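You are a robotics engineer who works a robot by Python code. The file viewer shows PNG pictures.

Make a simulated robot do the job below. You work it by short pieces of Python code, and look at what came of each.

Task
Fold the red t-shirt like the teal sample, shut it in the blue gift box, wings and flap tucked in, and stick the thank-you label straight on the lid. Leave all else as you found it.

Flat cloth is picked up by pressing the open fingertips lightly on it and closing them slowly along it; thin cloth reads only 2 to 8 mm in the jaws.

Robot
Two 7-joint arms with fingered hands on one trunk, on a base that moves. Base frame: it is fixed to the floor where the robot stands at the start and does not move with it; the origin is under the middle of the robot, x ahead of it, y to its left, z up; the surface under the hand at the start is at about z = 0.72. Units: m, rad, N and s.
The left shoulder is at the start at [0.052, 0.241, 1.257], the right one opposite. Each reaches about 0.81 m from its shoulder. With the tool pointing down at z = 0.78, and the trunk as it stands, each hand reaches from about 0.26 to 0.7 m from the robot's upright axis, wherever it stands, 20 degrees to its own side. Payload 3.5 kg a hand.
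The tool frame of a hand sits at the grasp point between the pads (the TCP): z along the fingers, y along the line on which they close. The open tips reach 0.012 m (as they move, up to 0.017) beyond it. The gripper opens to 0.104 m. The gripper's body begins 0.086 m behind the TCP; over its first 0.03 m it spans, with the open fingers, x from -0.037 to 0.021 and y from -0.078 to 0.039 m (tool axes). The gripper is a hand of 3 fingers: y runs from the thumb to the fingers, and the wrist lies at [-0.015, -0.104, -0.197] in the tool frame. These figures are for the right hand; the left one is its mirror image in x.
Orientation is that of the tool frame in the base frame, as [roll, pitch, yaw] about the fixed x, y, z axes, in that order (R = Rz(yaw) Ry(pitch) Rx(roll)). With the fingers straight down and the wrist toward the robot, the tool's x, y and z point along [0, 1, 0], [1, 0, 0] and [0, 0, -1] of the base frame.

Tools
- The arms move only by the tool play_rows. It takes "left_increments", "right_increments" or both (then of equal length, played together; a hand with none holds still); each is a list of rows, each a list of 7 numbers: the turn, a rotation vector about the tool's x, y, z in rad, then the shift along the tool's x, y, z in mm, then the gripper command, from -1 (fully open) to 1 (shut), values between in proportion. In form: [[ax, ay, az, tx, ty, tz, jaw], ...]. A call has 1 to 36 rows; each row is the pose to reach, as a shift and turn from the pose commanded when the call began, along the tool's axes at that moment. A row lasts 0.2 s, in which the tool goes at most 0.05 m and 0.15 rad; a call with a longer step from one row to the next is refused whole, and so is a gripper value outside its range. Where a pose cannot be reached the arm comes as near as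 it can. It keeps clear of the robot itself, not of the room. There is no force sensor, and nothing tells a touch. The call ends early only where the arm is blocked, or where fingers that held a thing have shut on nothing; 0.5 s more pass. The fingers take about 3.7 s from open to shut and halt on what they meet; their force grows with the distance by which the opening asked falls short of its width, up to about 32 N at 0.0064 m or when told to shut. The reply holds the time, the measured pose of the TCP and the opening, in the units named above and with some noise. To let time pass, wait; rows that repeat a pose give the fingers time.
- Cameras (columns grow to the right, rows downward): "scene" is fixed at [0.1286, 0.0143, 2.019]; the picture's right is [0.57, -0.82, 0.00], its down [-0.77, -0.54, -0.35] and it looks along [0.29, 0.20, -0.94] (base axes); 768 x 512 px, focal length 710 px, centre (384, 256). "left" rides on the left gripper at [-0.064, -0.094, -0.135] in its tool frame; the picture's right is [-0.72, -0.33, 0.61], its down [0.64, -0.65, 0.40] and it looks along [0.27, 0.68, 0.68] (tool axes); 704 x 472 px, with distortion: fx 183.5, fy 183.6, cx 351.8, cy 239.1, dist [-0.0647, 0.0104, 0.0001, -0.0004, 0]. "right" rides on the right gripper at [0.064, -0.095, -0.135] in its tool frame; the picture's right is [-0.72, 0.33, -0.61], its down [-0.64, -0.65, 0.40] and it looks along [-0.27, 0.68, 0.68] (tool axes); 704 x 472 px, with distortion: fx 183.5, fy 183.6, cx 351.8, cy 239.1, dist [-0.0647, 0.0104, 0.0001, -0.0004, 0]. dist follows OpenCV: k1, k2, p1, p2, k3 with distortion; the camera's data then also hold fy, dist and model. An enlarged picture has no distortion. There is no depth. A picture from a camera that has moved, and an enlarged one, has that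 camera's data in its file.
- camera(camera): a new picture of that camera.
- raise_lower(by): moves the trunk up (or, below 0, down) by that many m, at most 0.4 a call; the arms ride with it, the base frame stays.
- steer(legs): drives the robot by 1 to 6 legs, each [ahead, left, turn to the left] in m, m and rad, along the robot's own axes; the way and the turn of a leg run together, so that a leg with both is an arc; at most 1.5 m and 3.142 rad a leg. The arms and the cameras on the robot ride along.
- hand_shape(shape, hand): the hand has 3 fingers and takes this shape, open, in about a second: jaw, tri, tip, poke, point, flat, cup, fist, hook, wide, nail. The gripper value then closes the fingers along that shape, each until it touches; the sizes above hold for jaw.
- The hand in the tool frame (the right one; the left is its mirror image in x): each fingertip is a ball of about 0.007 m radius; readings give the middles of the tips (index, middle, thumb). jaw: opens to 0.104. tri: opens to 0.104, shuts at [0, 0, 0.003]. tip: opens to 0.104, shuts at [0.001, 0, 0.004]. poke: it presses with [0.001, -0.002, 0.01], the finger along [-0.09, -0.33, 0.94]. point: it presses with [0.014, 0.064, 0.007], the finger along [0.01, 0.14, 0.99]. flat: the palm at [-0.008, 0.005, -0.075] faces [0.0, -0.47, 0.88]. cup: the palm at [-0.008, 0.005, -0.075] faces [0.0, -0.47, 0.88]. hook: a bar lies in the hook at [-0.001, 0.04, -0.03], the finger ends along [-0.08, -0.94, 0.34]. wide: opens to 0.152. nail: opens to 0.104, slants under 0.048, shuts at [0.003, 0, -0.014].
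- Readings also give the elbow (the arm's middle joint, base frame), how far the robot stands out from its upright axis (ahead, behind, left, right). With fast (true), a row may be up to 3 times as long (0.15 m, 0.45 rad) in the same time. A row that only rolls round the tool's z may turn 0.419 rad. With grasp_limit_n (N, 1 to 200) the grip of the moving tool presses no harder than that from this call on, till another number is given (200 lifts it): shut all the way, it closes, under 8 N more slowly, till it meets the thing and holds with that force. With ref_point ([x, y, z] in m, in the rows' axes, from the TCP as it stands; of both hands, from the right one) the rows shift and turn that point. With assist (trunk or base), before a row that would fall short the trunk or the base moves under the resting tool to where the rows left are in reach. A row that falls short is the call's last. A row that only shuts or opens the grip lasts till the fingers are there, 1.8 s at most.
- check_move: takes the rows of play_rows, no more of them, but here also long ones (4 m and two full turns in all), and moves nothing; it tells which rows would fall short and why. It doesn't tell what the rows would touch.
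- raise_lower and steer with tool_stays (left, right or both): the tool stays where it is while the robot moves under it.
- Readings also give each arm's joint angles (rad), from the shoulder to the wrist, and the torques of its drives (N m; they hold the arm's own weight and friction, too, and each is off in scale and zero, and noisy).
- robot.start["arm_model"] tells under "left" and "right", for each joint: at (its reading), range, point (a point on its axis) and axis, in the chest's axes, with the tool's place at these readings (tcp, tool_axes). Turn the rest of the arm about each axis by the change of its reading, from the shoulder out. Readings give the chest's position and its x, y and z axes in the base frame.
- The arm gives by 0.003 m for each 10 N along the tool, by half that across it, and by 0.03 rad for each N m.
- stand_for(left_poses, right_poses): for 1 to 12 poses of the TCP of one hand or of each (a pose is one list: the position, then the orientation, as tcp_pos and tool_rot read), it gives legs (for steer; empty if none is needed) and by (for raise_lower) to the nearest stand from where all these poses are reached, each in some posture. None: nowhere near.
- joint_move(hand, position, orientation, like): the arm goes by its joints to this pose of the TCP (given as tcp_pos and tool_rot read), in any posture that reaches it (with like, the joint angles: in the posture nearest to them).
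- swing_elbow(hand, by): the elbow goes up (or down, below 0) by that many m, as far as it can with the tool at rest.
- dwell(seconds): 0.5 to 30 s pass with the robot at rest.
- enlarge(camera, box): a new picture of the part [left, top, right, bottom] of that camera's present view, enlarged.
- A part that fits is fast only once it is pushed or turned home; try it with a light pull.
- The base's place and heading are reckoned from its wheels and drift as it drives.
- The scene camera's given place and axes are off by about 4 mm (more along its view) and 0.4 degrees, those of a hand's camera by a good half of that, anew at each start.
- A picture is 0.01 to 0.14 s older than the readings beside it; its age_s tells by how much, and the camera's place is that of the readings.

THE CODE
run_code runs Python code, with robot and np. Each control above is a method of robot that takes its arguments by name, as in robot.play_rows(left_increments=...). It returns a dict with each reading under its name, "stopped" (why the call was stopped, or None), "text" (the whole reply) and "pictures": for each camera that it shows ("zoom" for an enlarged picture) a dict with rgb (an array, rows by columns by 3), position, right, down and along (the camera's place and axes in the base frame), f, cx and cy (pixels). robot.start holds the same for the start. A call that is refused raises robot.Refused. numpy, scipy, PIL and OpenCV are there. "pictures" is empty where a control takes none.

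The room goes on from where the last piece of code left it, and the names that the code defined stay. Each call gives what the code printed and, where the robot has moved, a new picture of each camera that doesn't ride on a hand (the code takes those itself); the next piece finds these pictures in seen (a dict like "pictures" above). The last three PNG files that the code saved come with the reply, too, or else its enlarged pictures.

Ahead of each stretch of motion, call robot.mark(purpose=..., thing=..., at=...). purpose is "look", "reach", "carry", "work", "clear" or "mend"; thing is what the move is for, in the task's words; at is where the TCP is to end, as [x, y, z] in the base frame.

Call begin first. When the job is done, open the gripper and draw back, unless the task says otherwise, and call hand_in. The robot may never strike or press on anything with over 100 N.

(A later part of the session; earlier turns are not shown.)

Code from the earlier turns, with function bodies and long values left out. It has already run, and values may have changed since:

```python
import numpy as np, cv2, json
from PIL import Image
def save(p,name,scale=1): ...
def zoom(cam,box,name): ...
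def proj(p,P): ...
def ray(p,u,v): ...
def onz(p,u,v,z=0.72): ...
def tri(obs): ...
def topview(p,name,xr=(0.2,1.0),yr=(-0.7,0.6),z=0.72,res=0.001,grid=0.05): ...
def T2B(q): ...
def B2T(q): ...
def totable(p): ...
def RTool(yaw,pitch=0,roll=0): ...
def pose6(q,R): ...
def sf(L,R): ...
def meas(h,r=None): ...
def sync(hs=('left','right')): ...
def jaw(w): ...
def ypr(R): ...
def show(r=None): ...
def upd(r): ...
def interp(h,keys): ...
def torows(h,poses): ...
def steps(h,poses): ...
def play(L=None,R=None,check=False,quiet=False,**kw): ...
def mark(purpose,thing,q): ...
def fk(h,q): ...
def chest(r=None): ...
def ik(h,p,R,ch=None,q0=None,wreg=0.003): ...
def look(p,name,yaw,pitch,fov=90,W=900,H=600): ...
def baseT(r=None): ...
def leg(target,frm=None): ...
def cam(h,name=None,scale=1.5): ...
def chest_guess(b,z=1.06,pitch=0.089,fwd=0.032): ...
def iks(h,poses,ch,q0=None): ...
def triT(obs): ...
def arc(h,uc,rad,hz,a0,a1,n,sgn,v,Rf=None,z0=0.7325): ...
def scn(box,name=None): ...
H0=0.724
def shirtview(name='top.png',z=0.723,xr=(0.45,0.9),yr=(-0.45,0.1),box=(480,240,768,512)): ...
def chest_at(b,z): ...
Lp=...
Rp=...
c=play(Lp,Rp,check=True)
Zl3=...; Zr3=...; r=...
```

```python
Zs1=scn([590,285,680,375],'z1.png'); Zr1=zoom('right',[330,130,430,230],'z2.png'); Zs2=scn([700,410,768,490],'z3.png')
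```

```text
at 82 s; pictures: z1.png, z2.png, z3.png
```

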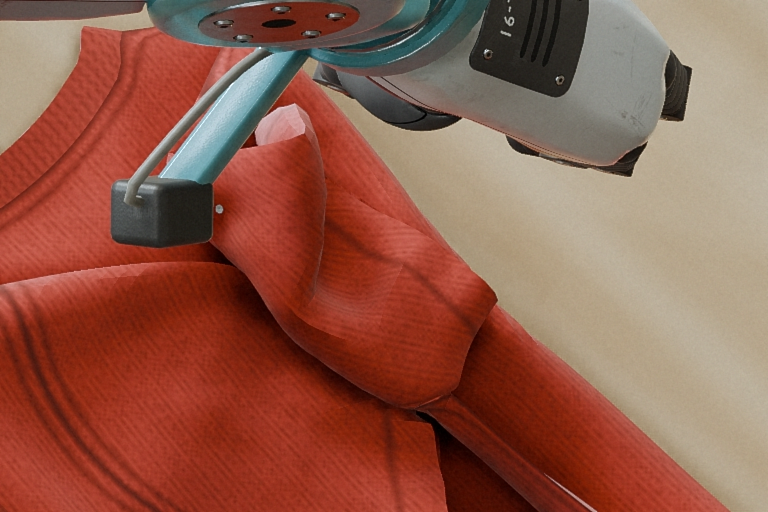

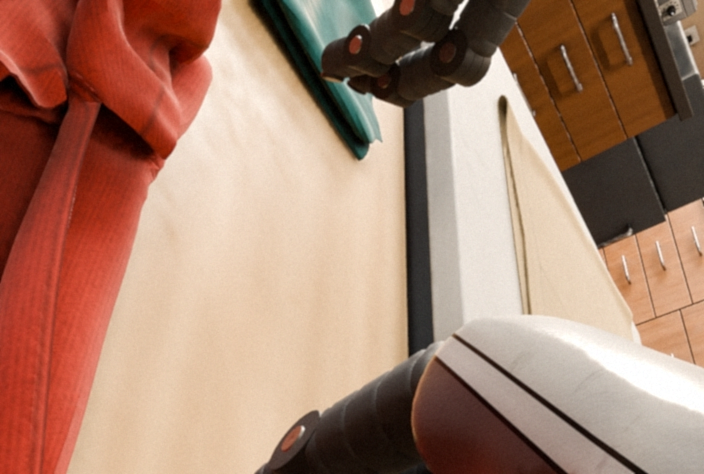

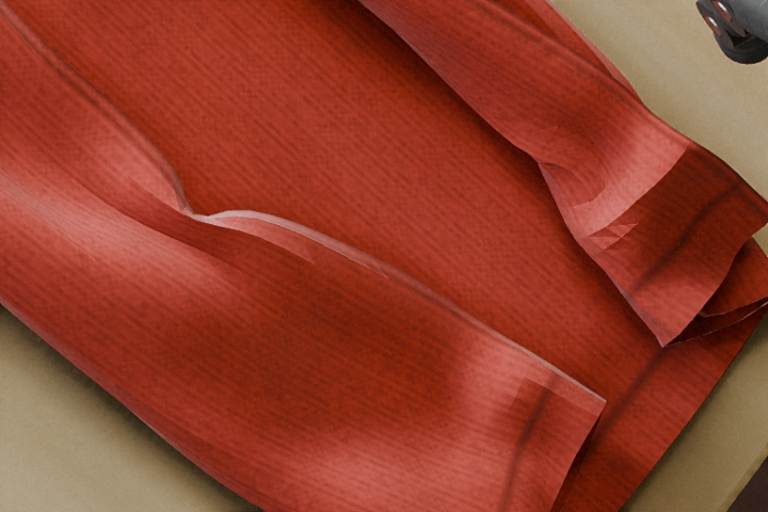

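```python
print('cuff low corner',triT([(Zl3,342,190),(Zr1,163,158)]),triT([(Zl3,342,190),(Zs1,497,298)]))
print('armpit',triT([(Zl3,390,158),(Zr1,101,102)]),triT([(Zl3,390,158),(Zs1,455,392)]))
print('tip',triT([(Zl3,347,310),(Zs1,303,137)]))
print('hem crest',triT([(Zr3,179,271),(Zs2,663,346)]),'kink',triT([(Zr3,297,235),(Zs2,691,141)]))
print('near flap corner',triT([(Zr3,126,247),(Zs2,605,402)]))
for z in (0.73,0.735,0.74): print(z,B2T(onz(Zr3,276,296,z)),B2T(onz(Zr3,237,328,z-0.008)))
```

```text
cuff low corner (array([ 0.7063, -0.1043,  0.743 ]), [[2.4, -0.2], [3.9, 1.4]]) (array([ 0.6967, -0.098 ,  0.7572]), [[2.7, -1.8], [1.9, -6.1]])
armpit (array([ 0.6707, -0.1138,  0.7437]), [[0.2, -0.0], [0.3, 0.1]]) (array([ 0.6642, -0.1079,  0.7535]), [[3.4, -0.9], [3.8, -4.6]])
tip (array([ 0.6747, -0.02  ,  0.7998]), [[-0.1, 1.2], [1.1, 1.3]])
hem crest (array([ 0.646 , -0.3605,  0.7263]), [[-7.2, -1.4], [7.6, -8.3]]) kink (array([ 0.6875, -0.3295,  0.7492]), [[-5.0, -2.9], [10.7, -5.3]])
near flap corner (array([ 0.6229, -0.3577,  0.7238]), [[-7.3, -0.4], [4.6, -8.4]])
0.73 [ 0.701 -0.358  0.73 ] [ 0.6888 -0.3766  0.722 ]
0.735 [ 0.6977 -0.3592  0.735 ] [ 0.6859 -0.3773  0.727 ]
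0.74 [ 0.6943 -0.3604  0.74  ] [ 0.683 -0.378  0.732]
at 82 s; pictures: none, as the robot has not moved
```

```python
mark('work','red t-shirt',[0.59,-0.05,0.79])
Lp=interp('left',[(3,[0.742,-0.06,0.79],RTool(-62,2,14),jaw(0.030)),(6,[0.742,-0.06,0.750],None,None),(10,[0.70,-0.057,0.748],RTool(-66,2,8),None),(15,[0.64,-0.052,0.749],RTool(-70,1.5,2),None),(19,[0.595,-0.048,0.75],RTool(-70,1.5,0),None),(23,[0.585,-0.048,0.80],None,None)])
Rp=interp('right',[(3,[0.722,-0.329,0.78],RTool(68,2,-15),jaw(0.028)),(6,[0.722,-0.329,0.746],None,None),(10,[0.695,-0.329,0.7445],RTool(74,2,-8),None),(15,[0.66,-0.329,0.7445],RTool(82,1.5,-2),None),(19,[0.637,-0.329,0.745],RTool(86,1.5,0),None),(23,[0.634,-0.329,0.80],None,None)])
c=play(Lp,Rp,check=True)
if 'every row is in reach' in c['text']:
    r=play(Lp,Rp)
    L6=cam('left'); R6=cam('right')
    Zl3=zoom('left',[230,140,500,400],'z1.png'); Zr3=zoom('right',[230,160,440,380],'z2.png'); shirtview()
```

```text
left max step [0.018 0.032] rows 23
right max step [0.02  0.041] rows 23
every row is in reach
left fingertips at the last pose, as now bent (base frame): [[0.569, -0.17, 0.797], [0.586, -0.166, 0.797], [0.565, -0.115, 0.797]]
right fingertips at the last pose, as now bent (base frame): [[0.573, -0.4, 0.797], [0.589, -0.404, 0.797], [0.568, -0.451, 0.796]]
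t 87.0 stopped None base [0.0421, -0.1608, -0.152] chestT [ 0.1419 -0.1495  1.1249] ax [0.9688, -0.1441, -0.2015]
left pos [ 0.5855 -0.0488  0.8005] err mm [ 0.5 -0.8  0.5] rot err [-0.003  0.004 -0.   ] w 0.0278 elbow [0.378 0.27  1.012]
    q [1.286, 0.712, -1.319, 1.714, 1.414, -0.899, -0.353] tau [11.4, 1.14, 5.62, 1.4, 0.26, 0.54, 0.02] tips [[-0.0062, 0.0223, 0.0035], [0.0109, 0.0218, 0.0029], [0.0006, -0.0233, 0.0031]]
right pos [ 0.634  -0.3293  0.8005] err mm [-0.  -0.3  0.5] rot err [-0.    -0.003  0.007] w 0.0285 elbow [ 0.375 -0.509  0.938]
    q [0.962, 0.459, -0.482, 1.316, 1.29, -1.559, -1.087] tau [12.15, 1.47, 3.22, 3.19, 0.6, 0.2, -0.08] tips [[0.0062, 0.0212, 0.0043], [-0.0115, 0.021, 0.0033], [-0.0003, -0.022, 0.0031]]
at 87 s; pictures: scene, z1.png, z2.png, top.png
```

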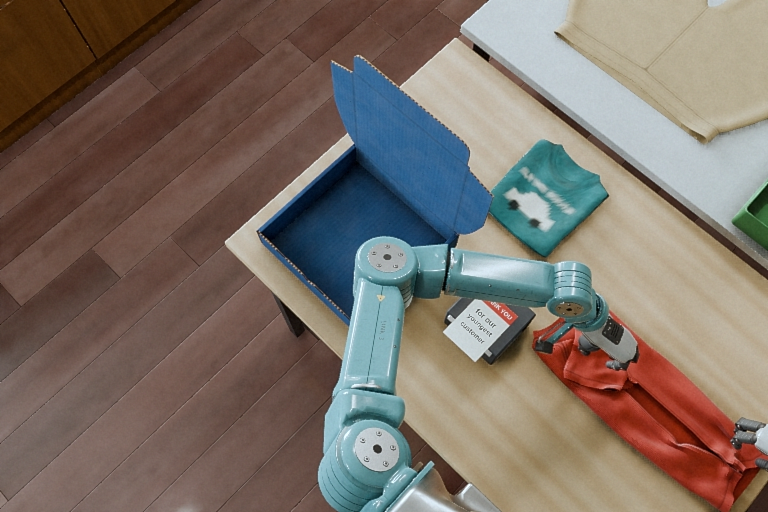

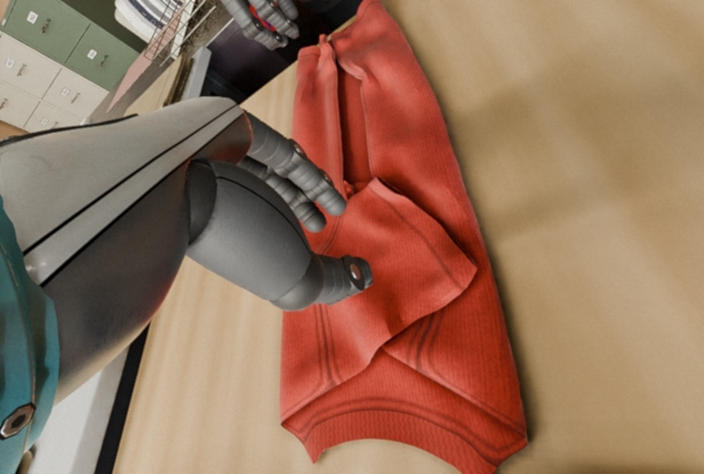

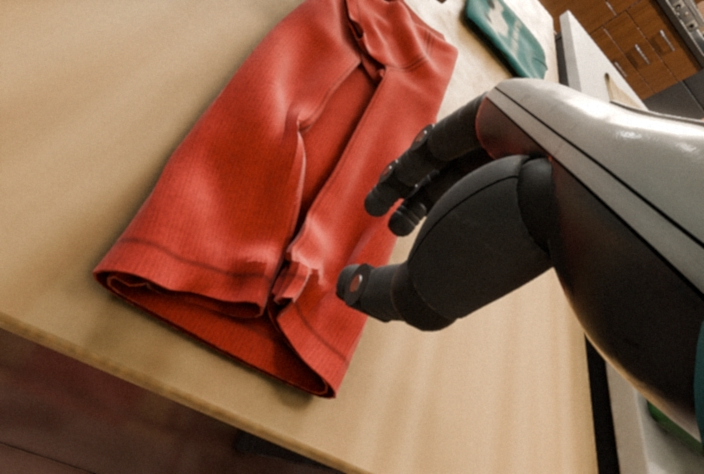

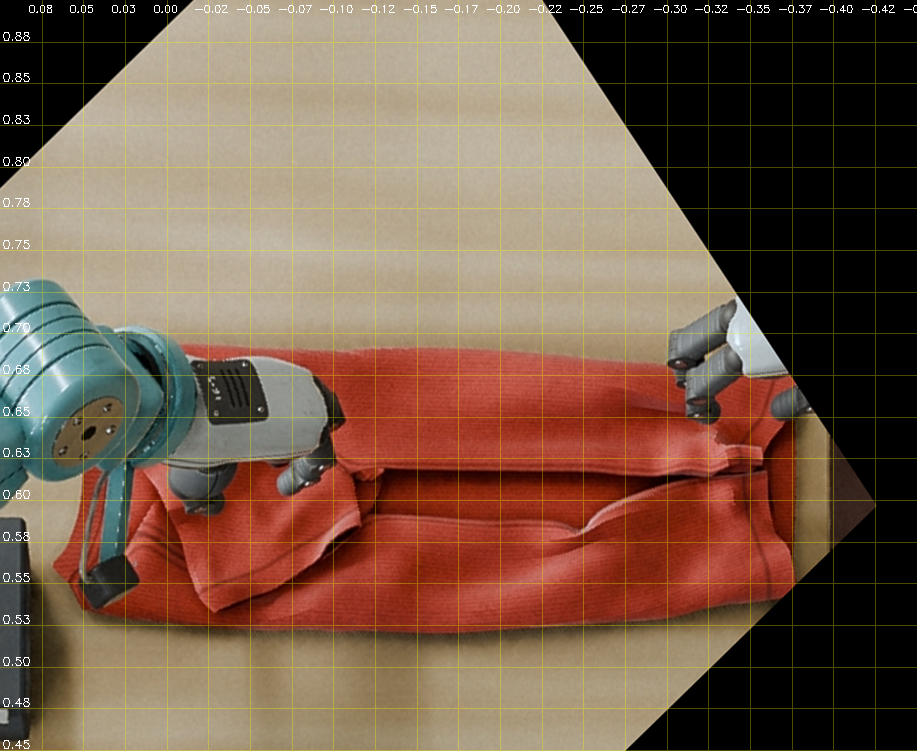

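```python
print('near',B2T(onz(Zr3,94,272,0.724)),'far',B2T(onz(Zr3,333,397,0.724)))
topview(totable(Zr3),'topR.png',xr=(0.5,0.72),yr=(-0.42,-0.2),res=0.0003,z=0.727,grid=0.025)
topview(totable(L6),'topL.png',xr=(0.48,0.76),yr=(-0.2,0.12),res=0.0005,z=0.725,grid=0.025)
for b,z in (([0.068,-0.151,np.radians(-16)],1.125),([0.068,-0.19,np.radians(-14)],1.10)):
  ch=chest_at(b,z); print(b,z)
  iks('left',[([0.664,-0.349,0.734],RTool(-78)),([0.664,-0.37,0.745],RTool(-78)),([0.664,-0.2,0.83],RTool(-78)),([0.67,0.0,0.76],RTool(-78)),([0.675,-0.17,0.734],RTool(-85))],ch)
  iks('right',[([0.563,-0.349,0.734],RTool(78)),([0.563,-0.2,0.83],RTool(78)),([0.56,0.0,0.76],RTool(70)),([0.545,-0.17,0.734],RTool(85))],ch)
```

```text
near [ 0.5467 -0.3761  0.724 ] far [ 0.681  -0.3769  0.724 ]
[0.068, -0.151, np.float64(-0.2792526803190927)] 1.125
l [ 0.664 -0.349  0.734] q [ 1.32  0.05 -1.33  0.76  1.42 -0.8  -0.53] e 0.000 0.001 elbow [ 0.48 -0.03  0.99]
l [ 0.664 -0.37   0.745] q [ 1.35 -0.03 -1.32  0.65  1.44 -0.81 -0.57] e 0.000 0.000 elbow [ 0.48 -0.06  1.  ]
l [ 0.664 -0.2    0.83 ] q [ 1.37  0.63 -1.27  1.47  1.46 -0.98 -0.35] e 0.000 0.000 elbow [0.5  0.14 1.03]
l [0.67 0.   0.76] q [ 1.1   1.03 -1.15  1.45  1.77 -0.92 -0.92] e 0.000 0.000 elbow [0.43 0.25 1.02]
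l [ 0.675 -0.17   0.734] q [ 1.22  0.58 -1.26  1.21  1.61 -0.9  -0.8 ] e 0.000 0.000 elbow [0.49 0.13 0.99]
r [ 0.563 -0.349  0.734] q [ 0.92  0.21 -0.67  1.24  1.14 -1.43 -1.1 ] e 0.000 0.000 elbow [ 0.28 -0.51  0.91]
r [ 0.563 -0.2    0.83 ] q [ 1.03 -0.06 -0.77  1.37  1.   -1.51 -0.7 ] e 0.000 0.000 elbow [ 0.33 -0.44  0.93]
r [0.56 0.   0.76] q [ 1.3  -0.38 -1.56  0.9   1.27 -0.77 -0.26] e 0.011 0.049 elbow [ 0.36 -0.34  1.  ]
r [ 0.545 -0.17   0.734] q [ 1.26  0.04 -1.46  1.17  1.52 -0.96 -0.8 ] e 0.000 0.000 elbow [ 0.35 -0.47  0.98]
[0.068, -0.19, np.float64(-0.24434609527920614)] 1.1
l [ 0.664 -0.349  0.734] q [ 1.35  0.19 -1.35  1.03  1.38 -0.85 -0.41] e 0.000 0.000 elbow [ 0.5  -0.02  0.97]
l [ 0.664 -0.37   0.745] q [ 1.38  0.13 -1.35  0.96  1.39 -0.86 -0.41] e 0.000 0.000 elbow [ 0.5  -0.04  0.98]
l [ 0.664 -0.2    0.83 ] q [ 1.42  0.7  -1.25  1.55  1.52 -1.03 -0.38] e 0.000 0.000 elbow [0.49 0.13 1.02]
l [0.67 0.   0.76] q [ 1.16  1.09 -1.14  1.47  1.84 -0.99 -0.98] e 0.000 0.000 elbow [0.42 0.23 1.01]
l [ 0.675 -0.17   0.734] q [ 1.27  0.67 -1.26  1.32  1.64 -0.95 -0.8 ] e 0.000 0.000 elbow [0.48 0.13 0.98]
r [ 0.563 -0.349  0.734] q [ 0.91  0.22 -0.67  1.41  1.1  -1.46 -0.93] e 0.000 0.000 elbow [ 0.3  -0.54  0.88]
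r [ 0.563 -0.2    0.83 ] q [ 1.07 -0.1  -0.78  1.42  0.96 -1.54 -0.58] e 0.000 0.000 elbow [ 0.35 -0.46  0.91]
r [0.56 0.   0.76] q [ 1.36 -0.38 -1.56  0.98  1.2  -0.77 -0.1 ] e 0.019 0.083 elbow [ 0.38 -0.37  0.98]
r [ 0.545 -0.17   0.734] q [ 1.33  0.02 -1.49  1.25  1.48 -0.94 -0.63] e 0.000 0.000 elbow [ 0.38 -0.49  0.96]
at 87 s; pictures: topR.png, topL.png
```

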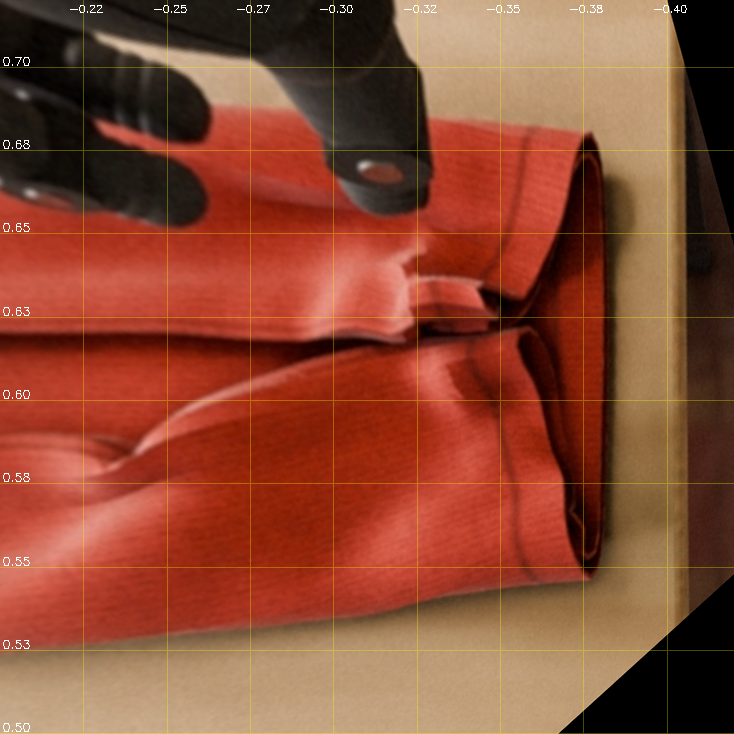

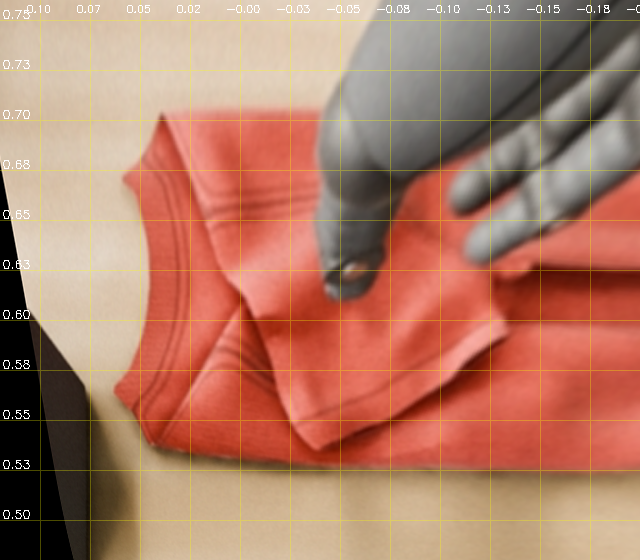

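```python
for b,z in (([0.068,-0.151,0.01],1.125),([0.068,-0.151,0.01],1.09),([0.068,-0.22,0.0],1.125)):
  ch=chest_at(b,z); print(b,z)
  iks('left',[([0.563,-0.349,0.734],RTool(-82)),([0.563,-0.37,0.745],RTool(-82)),([0.563,-0.28,0.83],RTool(-82))],ch)
  iks('right',[([0.664,-0.349,0.734],RTool(82)),([0.664,-0.28,0.83],RTool(82))],ch)
ch=chest_at([0.068,0.02,0],1.125); print('after')
iks('left',[([0.563,0.0,0.76],RTool(-82)),([0.545,-0.17,0.734],RTool(-85))],ch)
iks('right',[([0.664,0.0,0.76],RTool(78)),([0.678,-0.17,0.734],RTool(85))],ch)
```

```text
[0.068, -0.151, 0.01] 1.125
l [ 0.563 -0.349  0.734] q [ 1.27 -0.28 -1.44  0.78  1.34 -0.82 -0.51] e 0.000 0.001 elbow [ 0.41 -0.02  0.99]
l [ 0.563 -0.37   0.745] q [ 1.29 -0.37 -1.42  0.65  1.37 -0.83 -0.55] e 0.000 0.000 elbow [ 0.4  -0.04  1.  ]
l [ 0.563 -0.28   0.83 ] q [ 1.41  0.04 -1.38  1.32  1.33 -1.01 -0.25] e 0.000 0.000 elbow [0.44 0.08 1.02]
r [ 0.664 -0.349  0.734] q [ 1.    0.38 -0.52  0.97  1.24 -1.42 -1.29] e 0.000 0.000 elbow [ 0.39 -0.49  0.94]
r [ 0.664 -0.28   0.83 ] q [ 1.1   0.32 -0.54  1.2   1.2  -1.54 -0.97] e 0.000 0.000 elbow [ 0.41 -0.47  0.96]
[0.068, -0.151, 0.01] 1.09
l [ 0.563 -0.349  0.734] q [ 1.35 -0.22 -1.45  0.97  1.3  -0.88 -0.35] e 0.000 0.000 elbow [0.43 0.   0.96]
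l [ 0.563 -0.37   0.745] q [ 1.37 -0.3  -1.43  0.87  1.31 -0.89 -0.37] e 0.000 0.000 elbow [ 0.43 -0.02  0.97]
l [ 0.563 -0.28   0.83 ] q [ 1.49  0.06 -1.36  1.41  1.34 -1.06 -0.17] e 0.000 0.000 elbow [0.46 0.08 1.  ]
r [ 0.664 -0.349  0.734] q [ 1.01  0.43 -0.5   1.14  1.25 -1.49 -1.17] e 0.000 0.000 elbow [ 0.39 -0.5   0.91]
r [ 0.664 -0.28   0.83 ] q [ 1.15  0.35 -0.53  1.31  1.22 -1.61 -0.88] e 0.000 0.000 elbow [ 0.42 -0.48  0.93]
[0.068, -0.22, 0.0] 1.125
l [ 0.563 -0.349  0.734] q [ 1.26  0.01 -1.46  1.15  1.3  -0.85 -0.39] e 0.000 0.000 elbow [ 0.43 -0.    0.98]
l [ 0.563 -0.37   0.745] q [ 1.28 -0.05 -1.45  1.1   1.3  -0.86 -0.38] e 0.000 0.000 elbow [ 0.43 -0.02  0.98]
l [ 0.563 -0.28   0.83 ] q [ 1.39  0.28 -1.37  1.53  1.37 -1.01 -0.26] e 0.000 0.000 elbow [0.44 0.08 1.02]
r [ 0.664 -0.349  0.734] q [ 1.02  0.26 -0.58  0.98  1.17 -1.36 -1.17] e 0.000 0.000 elbow [ 0.39 -0.52  0.94]
r [ 0.664 -0.28   0.83 ] q [ 1.14  0.18 -0.61  1.15  1.12 -1.49 -0.89] e 0.000 0.000 elbow [ 0.42 -0.5   0.96]
after
l [0.563 0.    0.76 ] q [ 1.27  0.37 -1.41  1.51  1.35 -0.9  -0.4 ] e 0.000 0.000 elbow [0.42 0.34 0.99]
l [ 0.545 -0.17   0.734] q [ 1.26 -0.19 -1.46  0.95  1.31 -0.84 -0.46] e 0.000 0.000 elbow [0.42 0.18 0.98]
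r [0.664 0.    0.76 ] q [ 1.06  0.08 -0.65  1.01  1.03 -1.29 -0.9 ] e 0.000 0.000 elbow [ 0.4  -0.23  0.94]
r [ 0.678 -0.17   0.734] q [ 1.1   0.29 -0.53  0.76  1.22 -1.43 -1.41] e 0.000 0.000 elbow [ 0.41 -0.29  0.96]
at 87 s; pictures: none, as the robot has not moved
```

```python
RLh=RTool(-85,1.2,0); RRh=RTool(85,1.2,0)
pl=np.array([0.560,-0.344,0.7335]); pr=np.array([0.666,-0.343,0.7335])
Lp=interp('left',[(5,[0.565,-0.22,0.80],RTool(-80,1.2,0),None),(10,pl+[0,0.004,0.04],RLh,jaw(0.038)),(13,pl+[0,0,0.008],None,None),(15,pl,None,None)])
Rp=interp('right',[(6,pr+[0,0,0.06],RRh,jaw(0.038)),(10,pr+[0,0,0.04],None,None),(13,pr+[0,0,0.008],None,None),(15,pr,None,None)])
c=play(Lp,Rp,check=True)
if 'every row is in reach' in c['text']:
    mark('reach','red t-shirt',pl)
    r=play(Lp,Rp)
    Zl3=zoom('left',[270,160,460,360],'z1.png'); Zr3=zoom('right',[250,160,440,380],'z2.png')
```

```text
left max step [0.039 0.035] rows 15
right max step [0.013 0.003] rows 15
every row is in reach
left fingertips at the last pose, as now bent (base frame): [[0.49, -0.452, 0.73], [0.507, -0.453, 0.73], [0.499, -0.407, 0.73]]
right fingertips at the last pose, as now bent (base frame): [[0.602, -0.423, 0.73], [0.618, -0.427, 0.73], [0.597, -0.466, 0.73]]
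t 90.7 stopped None base [0.0421, -0.1608, -0.152] chestT [ 0.141  -0.1493  1.1253] ax [0.969, -0.1442, -0.2005]
left pos [ 0.5601 -0.345   0.7361] err mm [ 0.1 -1.   2.6] rot err [ 0.    -0.     0.004] w 0.0386 elbow [ 0.411 -0.01   0.988]
    q [1.274, -0.26, -1.445, 0.798, 1.408, -0.826, -0.595] tau [9.35, -3.47, 2.57, 1.03, -0.03, 0.2, -0.03] tips [[-0.0059, 0.0259, 0.0031], [0.0111, 0.0266, 0.0035], [0.0001, -0.027, 0.0032]]
right pos [ 0.6657 -0.3427  0.7355] err mm [-0.3  0.3  2. ] rot err [-0.006 -0.003 -0.005] w 0.0387 elbow [ 0.394 -0.481  0.945]
    q [1.028, 0.363, -0.51, 0.915, 1.26, -1.443, -1.365] tau [11.46, 1.76, 1.73, 2.5, 0.03, 0.25, -0.09] tips [[0.0057, 0.0249, 0.0042], [-0.0107, 0.0254, 0.004], [0.0006, -0.0276, 0.0031]]
at 91 s; pictures: scene, z1.png, z2.png
```

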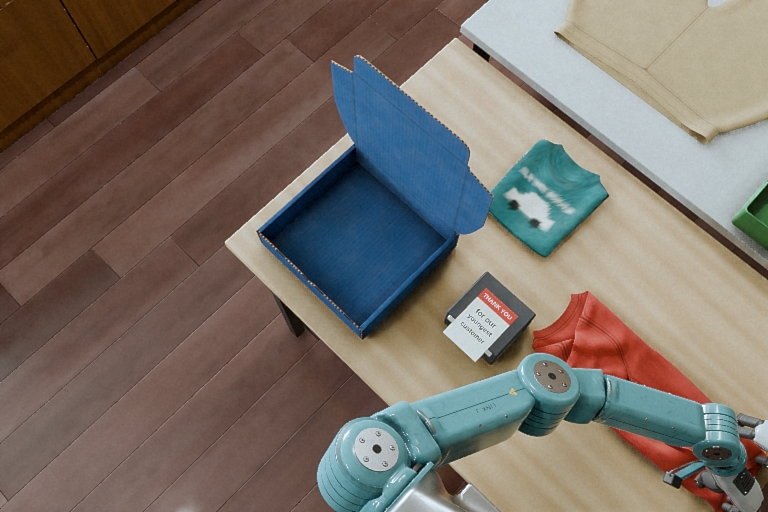

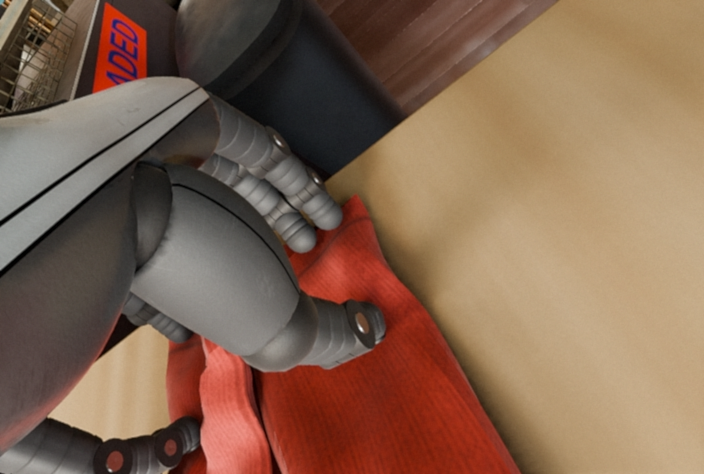

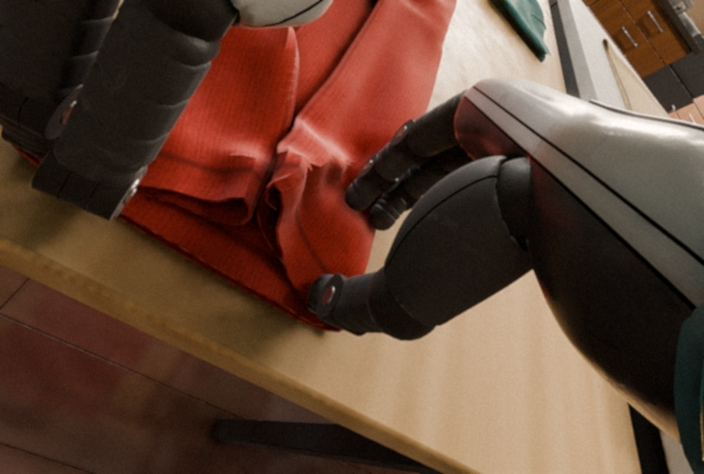

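```python
mark('work','red t-shirt',[0.56,-0.0,0.76])
Lp=interp('left',[(8,pl+[0,-0.004,-0.0005],None,1.0),(10,None,None,1.0)]); Rp=interp('right',[(8,pr+[0,-0.004,-0.001],None,1.0),(10,None,None,1.0)])
r=play(Lp,Rp)
Zl3=zoom('left',[270,160,460,360],'z1.png')
if r['left_gripper_width']>0.002 and r['right_gripper_width']>0.002:
    Lp=interp('left',[(4,pl+[-0.001,-0.016,0.03],None,None)]); Rp=interp('right',[(4,pr+[0.001,-0.016,0.03],None,None)])
    r=play(Lp,Rp)
    Zl3=zoom('left',[270,160,460,360],'z1.png')
Zr3=zoom('right',[230,160,440,380],'z2.png'); shirtview()
```

```text
t 93.6 stopped None base [0.0421, -0.1608, -0.152] chestT [ 0.1412 -0.1492  1.1252] ax [0.969, -0.1442, -0.2007]
left pos [ 0.5599 -0.3485  0.7351] err mm [-0.1 -0.5  2.1] rot err [-0.002 -0.     0.004] w 0.0064 elbow [ 0.409 -0.015  0.989]
    q [1.272, -0.276, -1.442, 0.775, 1.41, -0.824, -0.607] tau [10.3, -3.42, 2.62, 1.37, 0.01, 0.1, 0.02] tips [[-0.006, 0.0103, 0.003], [0.0098, 0.0097, 0.003], [0.0, -0.0046, 0.0009]]
right pos [ 0.6658 -0.3462  0.7349] err mm [-0.2  0.8  2.4] rot err [-0.007 -0.004 -0.005] w 0.0058 elbow [ 0.393 -0.482  0.945]
    q [1.028, 0.368, -0.506, 0.908, 1.264, -1.445, -1.375] tau [11.15, 1.95, 1.56, 1.98, -0.13, 0.19, -0.15] tips [[0.0057, 0.009, 0.003], [-0.0107, 0.0085, 0.003], [0.0005, -0.0051, 0.0013]]
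t 95.0 stopped None base [0.0421, -0.1608, -0.152] chestT [ 0.1419 -0.1494  1.1251] ax [0.9688, -0.1441, -0.2014]
left pos [ 0.5593 -0.3605  0.7637] err mm [ 0.3 -0.5  0.2] rot err [ 0.    -0.     0.004] w 0.0064 elbow [ 0.414 -0.02   1.002]
    q [1.321, -0.293, -1.426, 0.806, 1.396, -0.866, -0.541] tau [11.56, -3.74, 3.89, 2.41, 0.31, 0.55, 0.06] tips [[-0.006, 0.0103, 0.003], [0.0098, 0.0097, 0.003], [0.0, -0.0046, 0.0009]]
right pos [ 0.6665 -0.3588  0.7638] err mm [-0.5  0.2  0.3] rot err [-0.006 -0.003 -0.003] w 0.0037 elbow [ 0.393 -0.495  0.952]
    q [1.045, 0.41, -0.489, 0.983, 1.278, -1.508, -1.323] tau [13.25, 1.51, 2.62, 3.08, 0.52, 0.22, -0.1] tips [[0.007, 0.0096, 0.0042], [-0.01, 0.0081, 0.0037], [0.0029, -0.0054, 0.0008]]
at 95 s; pictures: scene, z1.png, z2.png, top.png
```

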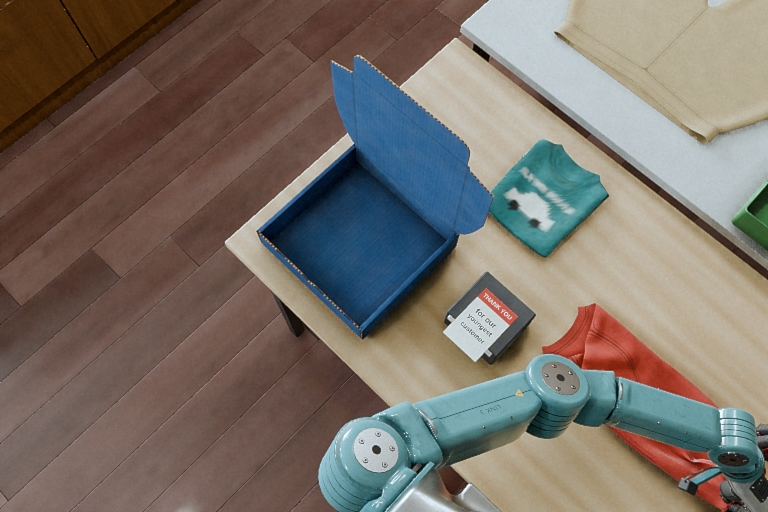

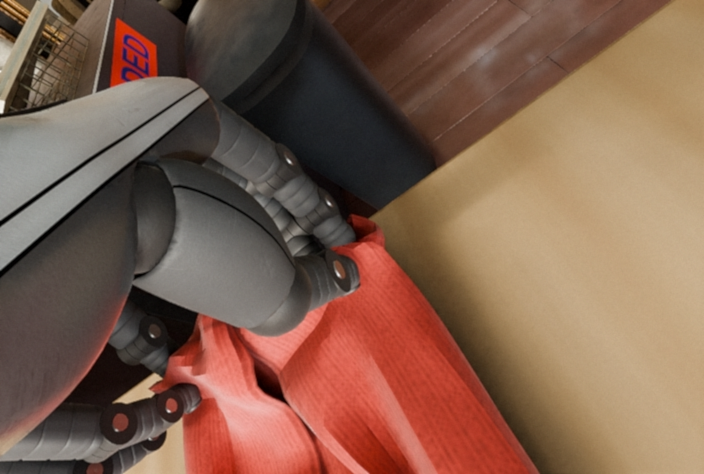

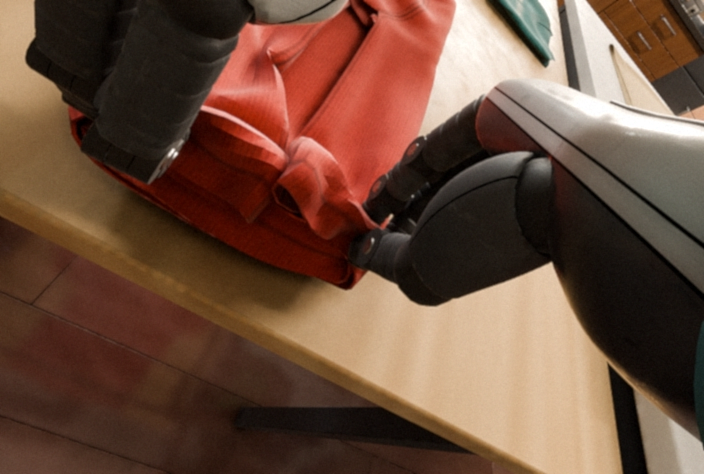

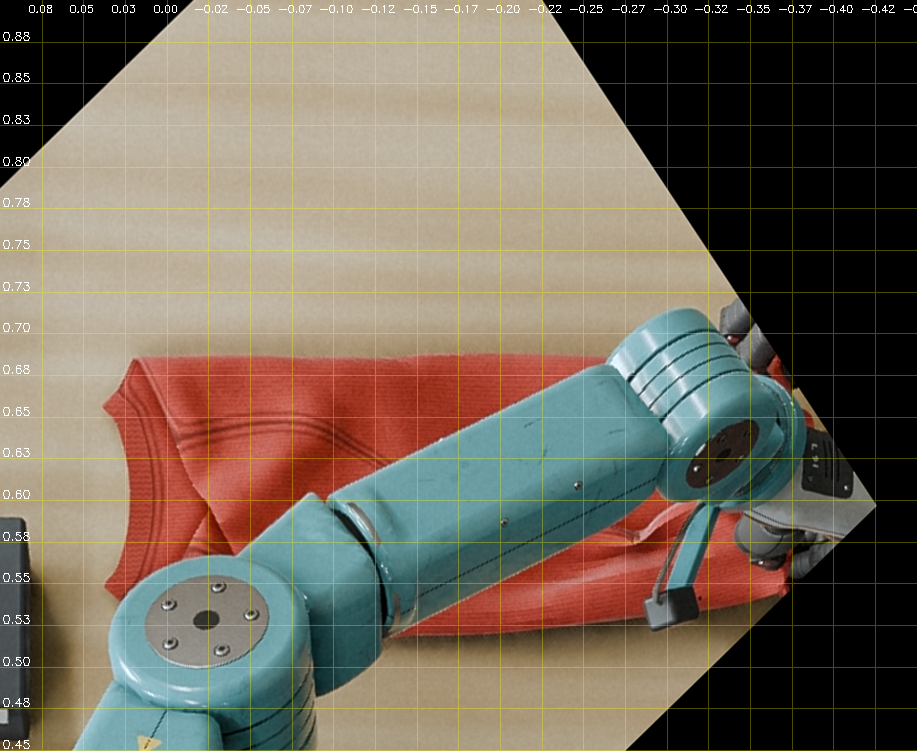

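```python
Lp=interp('left',[(5,[0.558,-0.315,0.815],RTool(-86,1.2,0),None),(11,[0.556,-0.22,0.84],RTool(-88,1.2,0),None),(17,[0.554,-0.135,0.822],RTool(-88,1.2,0),None),(22,[0.553,-0.078,0.772],RTool(-88,3,0),None)])
Rp=interp('right',[(5,[0.667,-0.314,0.815],RTool(84,1.2,0),None),(11,[0.665,-0.219,0.84],RTool(81,1.2,-2),None),(17,[0.663,-0.134,0.822],RTool(78,1.2,-4),None),(22,[0.662,-0.077,0.772],RTool(76,0,-6),None)])
c=play(Lp,Rp,check=True)
if 'every row is in reach' in c['text']:
    r=play(Lp,Rp)
    L7=cam('left','l.png'); R7=cam('right','r.png'); shirtview(z=0.73)
```

```text
left max step [0.018 0.006] rows 22
right max step [0.018 0.011] rows 22
every row is in reach
left fingertips at the last pose, as now bent (base frame): [[0.526, -0.176, 0.77], [0.542, -0.178, 0.77], [0.534, -0.161, 0.771]]
right fingertips at the last pose, as now bent (base frame): [[0.638, -0.171, 0.767], [0.653, -0.179, 0.769], [0.637, -0.187, 0.771]]
t 100.0 stopped None base [0.0421, -0.1608, -0.152] chestT [ 0.142  -0.1496  1.1248] ax [0.9688, -0.1441, -0.2018]
left pos [ 0.5534 -0.0785  0.7718] err mm [ 0.4 -0.5 -0.2] rot err [ 0.005  0.    -0.004] w 0.0059 elbow [0.388 0.25  1.003]
    q [1.283, 0.634, -1.4, 1.639, 1.611, -0.906, -0.726] tau [11.71, 0.32, 5.21, 2.07, 0.25, 0.3, 0.11] tips [[-0.006, 0.0103, 0.003], [0.0105, 0.0087, 0.003], [0.0, -0.0046, 0.0009]]
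right pos [ 0.6614 -0.0771  0.772 ] err mm [-0.6 -0.1  0. ] rot err [-0.002  0.004 -0.003] w 0.0037 elbow [ 0.415 -0.353  0.953]
    q [1.122, -0.037, -0.852, 1.018, 0.93, -1.127, -0.668] tau [13.06, -3.61, 3.01, 3.64, 0.17, 0.49, -0.06] tips [[0.007, 0.0096, 0.0042], [-0.01, 0.0081, 0.0037], [0.0029, -0.0054, 0.0008]]
at 101 s; pictures: scene, l.png, r.png, top.png
```

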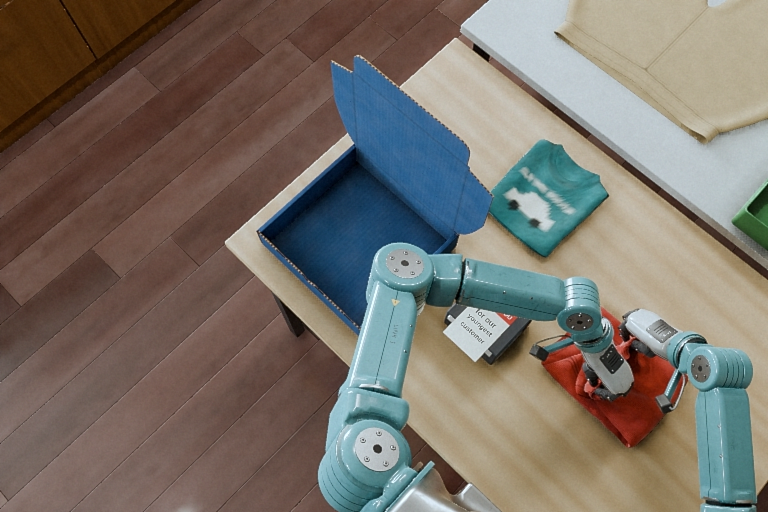

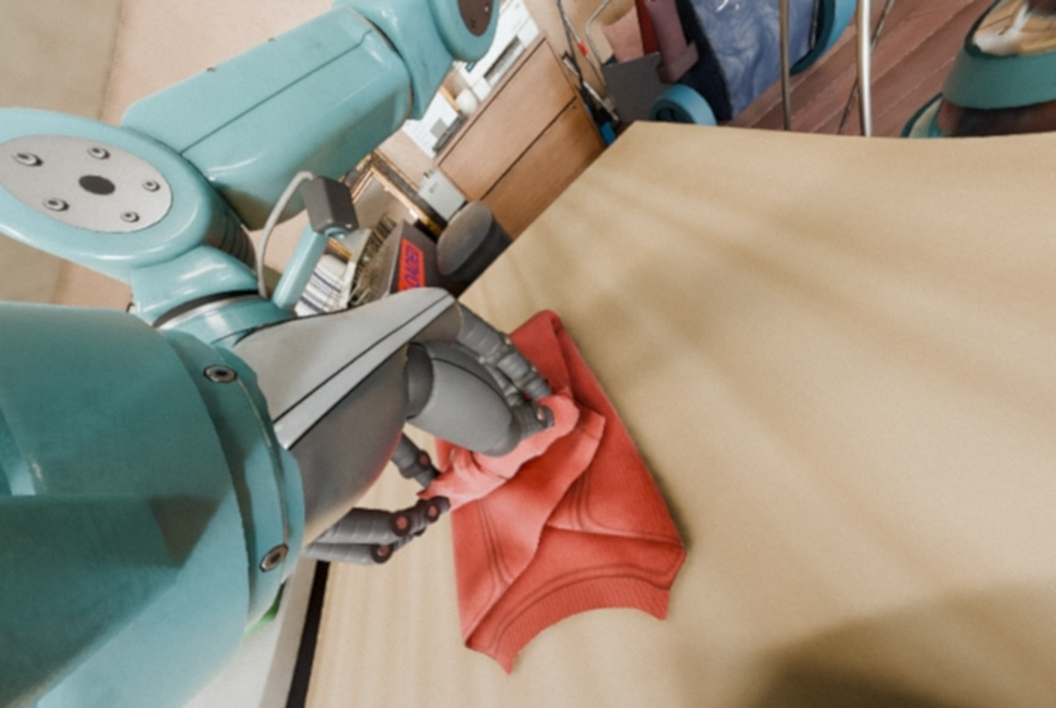

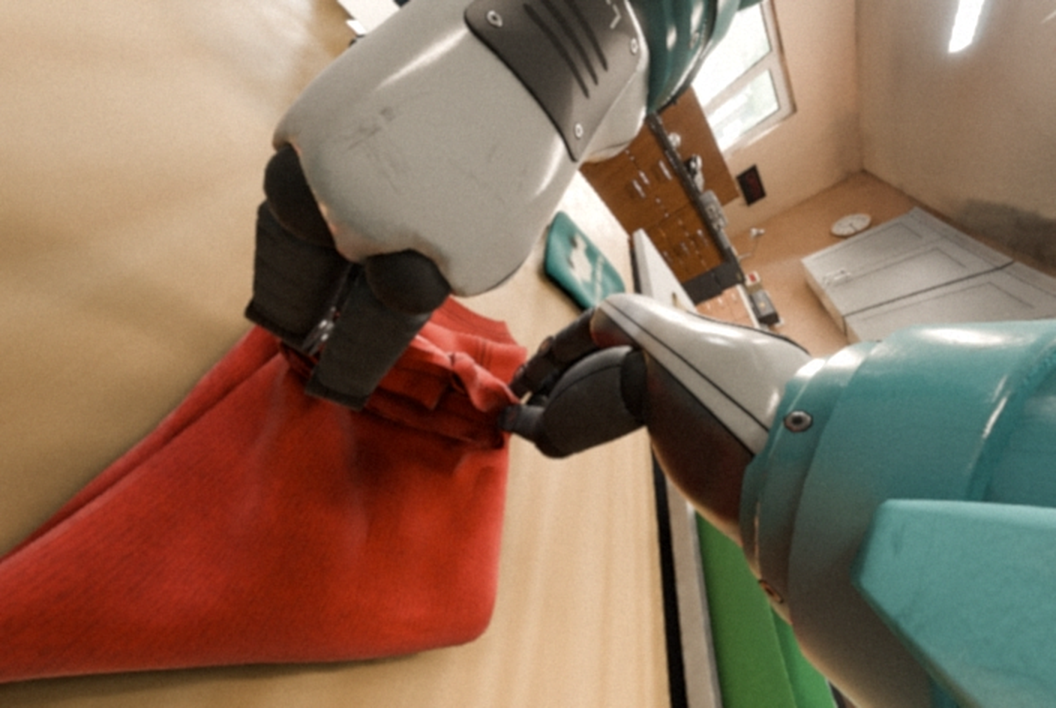

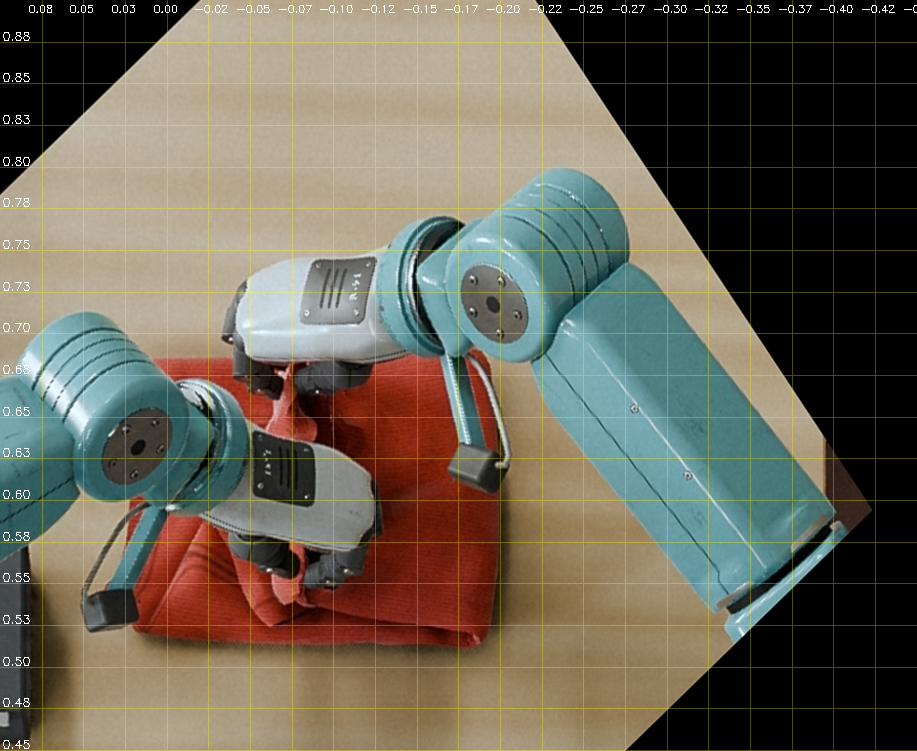

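```python
mark('work','red t-shirt',[0.553,-0.03,0.756])
Lp=interp('left',[(6,[0.552,-0.028,0.757],RTool(-88,4,0),None)]); Rp=interp('right',[(6,[0.661,-0.027,0.757],RTool(74,-2,-7),None)])
c=play(Lp,Rp,check=True)
if 'every row is in reach' in c['text']:
    r=play(Lp,Rp,quiet=True)
    mark('clear','red t-shirt',[0.545,-0.10,0.82])
    Lp=interp('left',[(6,None,None,jaw(0.030)),(10,[0.552,-0.022,0.80],None,None),(14,[0.548,-0.13,0.82],RTool(-88,1.2,0),jaw(0.04))])
    Rp=interp('right',[(6,None,None,jaw(0.030)),(10,[0.661,-0.021,0.80],None,None),(14,[0.668,-0.13,0.82],RTool(82,1.2,-3),jaw(0.04))])
    r=play(Lp,Rp)
    L7=cam('left','l.png'); R7=cam('right','r.png'); shirtview(z=0.73)
```

```text
left max step [0.009 0.003] rows 6
right max step [0.009 0.009] rows 6
every row is in reach
left fingertips at the last pose, as now bent (base frame): [[0.532, -0.125, 0.754], [0.55, -0.127, 0.755], [0.54, -0.112, 0.756]]
right fingertips at the last pose, as now bent (base frame): [[0.646, -0.122, 0.752], [0.661, -0.13, 0.754], [0.644, -0.137, 0.756]]
t 107.2 stopped None base [0.0421, -0.1608, -0.152] chestT [ 0.142  -0.1491  1.1247] ax [0.9688, -0.144, -0.2018]
left pos [ 0.5484 -0.1308  0.8207] err mm [ 0.4 -0.8  0.7] rot err [ 0.003 -0.002 -0.004] w 0.0387 elbow [0.416 0.217 1.021]
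    q [1.389, 0.51, -1.398, 1.681, 1.534, -0.984, -0.494] tau [11.34, 0.2, 5.84, 1.72, 0.2, 0.64, 0.03] tips [[-0.0057, 0.0271, 0.0035], [0.011, 0.0273, 0.0041], [-0.0005, -0.0267, 0.0021]]
right pos [ 0.6676 -0.1298  0.82  ] err mm [-0.4  0.2 -0. ] rot err [-0.002 -0.007 -0.003] w 0.0398 elbow [ 0.448 -0.425  1.018]
    q [1.395, 0.218, -1.241, 1.098, 1.51, -1.038, -0.728] tau [14.87, -1.15, 4.64, 1.49, 0.36, 0.41, -0.09] tips [[0.0064, 0.0272, 0.004], [-0.0111, 0.0269, 0.0044], [-0.001, -0.0279, 0.003]]
at 107 s; pictures: scene, l.png, r.png, top.png
```

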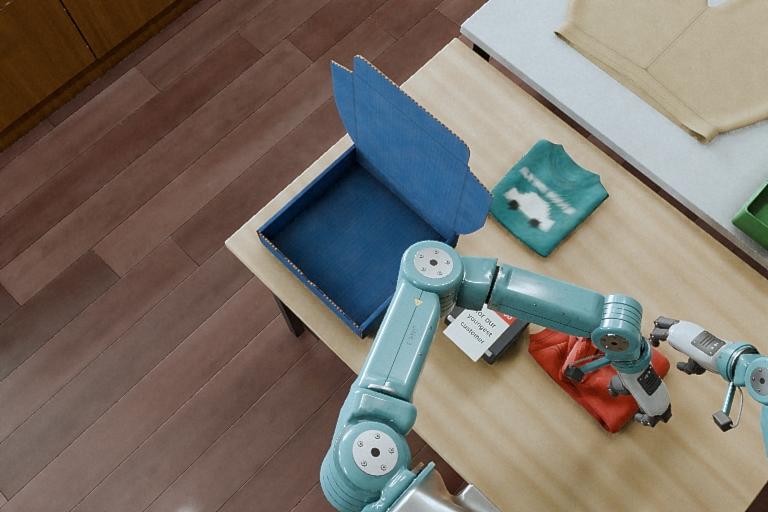

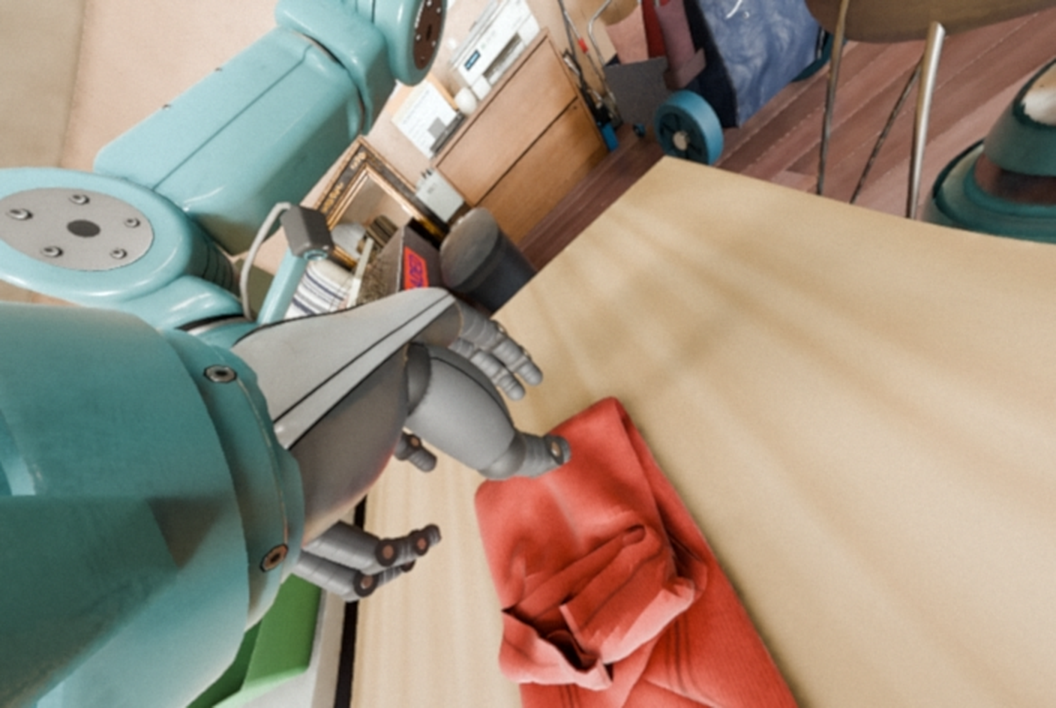

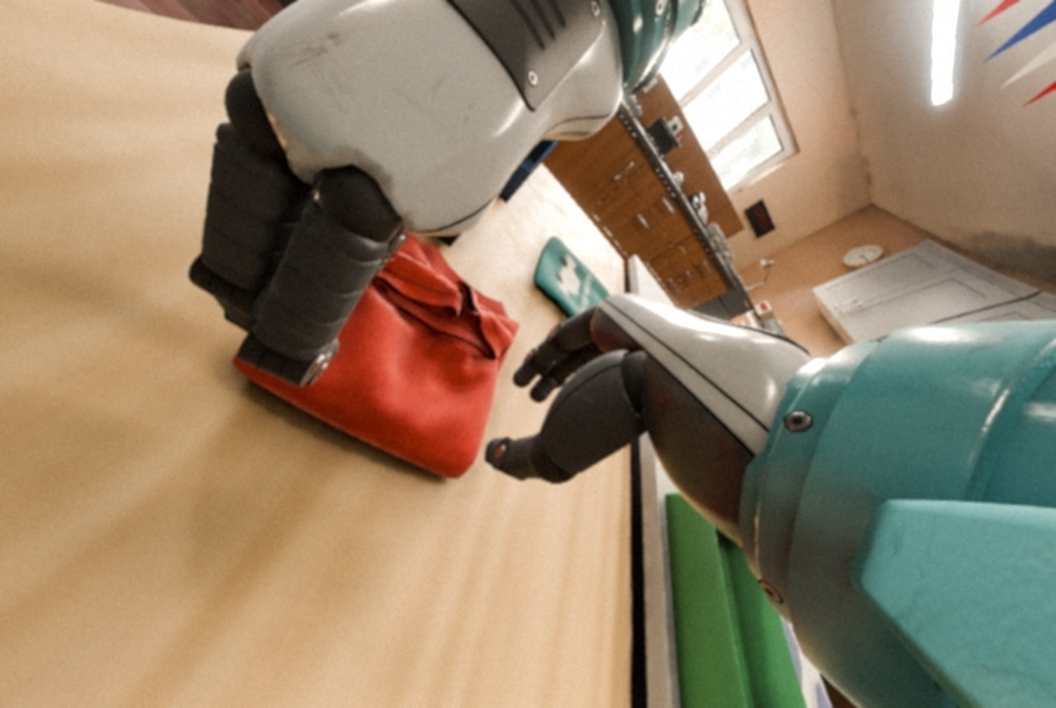

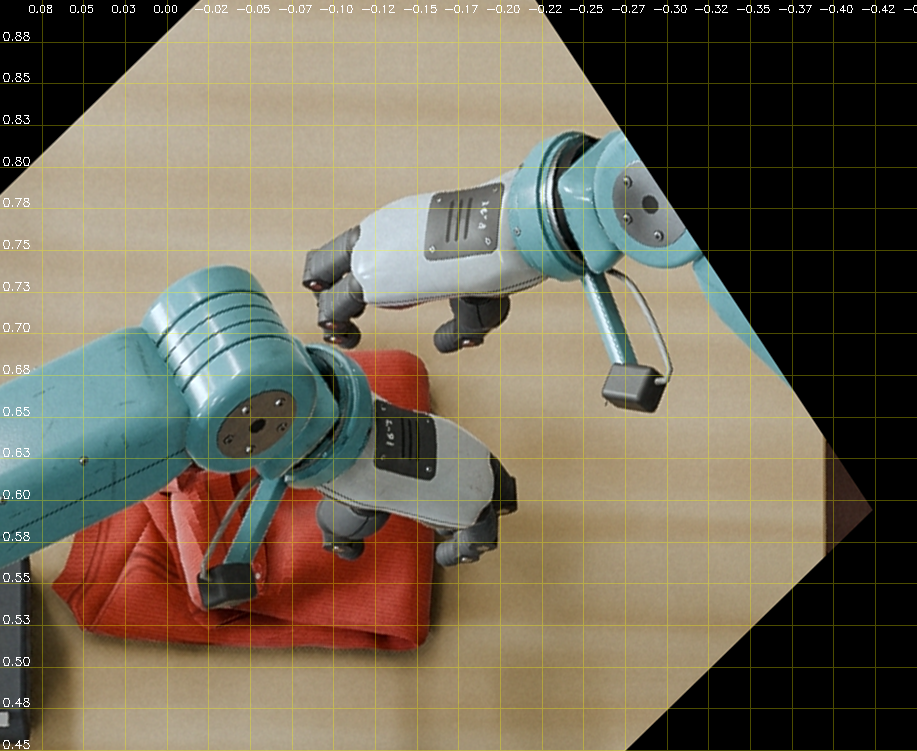

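```python
Zl3=zoom('left',[290,220,520,470],'z1.png'); Zr3=zoom('right',[140,150,380,340],'z2.png')
a=topview(totable(Zl3),None,xr=(0.49,0.73),yr=(-0.21,0.03),res=0.0004,z=0.729,grid=0.025)
b=topview(totable(Zr3),None,xr=(0.49,0.73),yr=(-0.21,0.03),res=0.0004,z=0.729,grid=0.025)
Image.fromarray(np.hstack([a,b])).save('top.png')
```

```text
at 107 s; pictures: z1.png, z2.png, top.png
```

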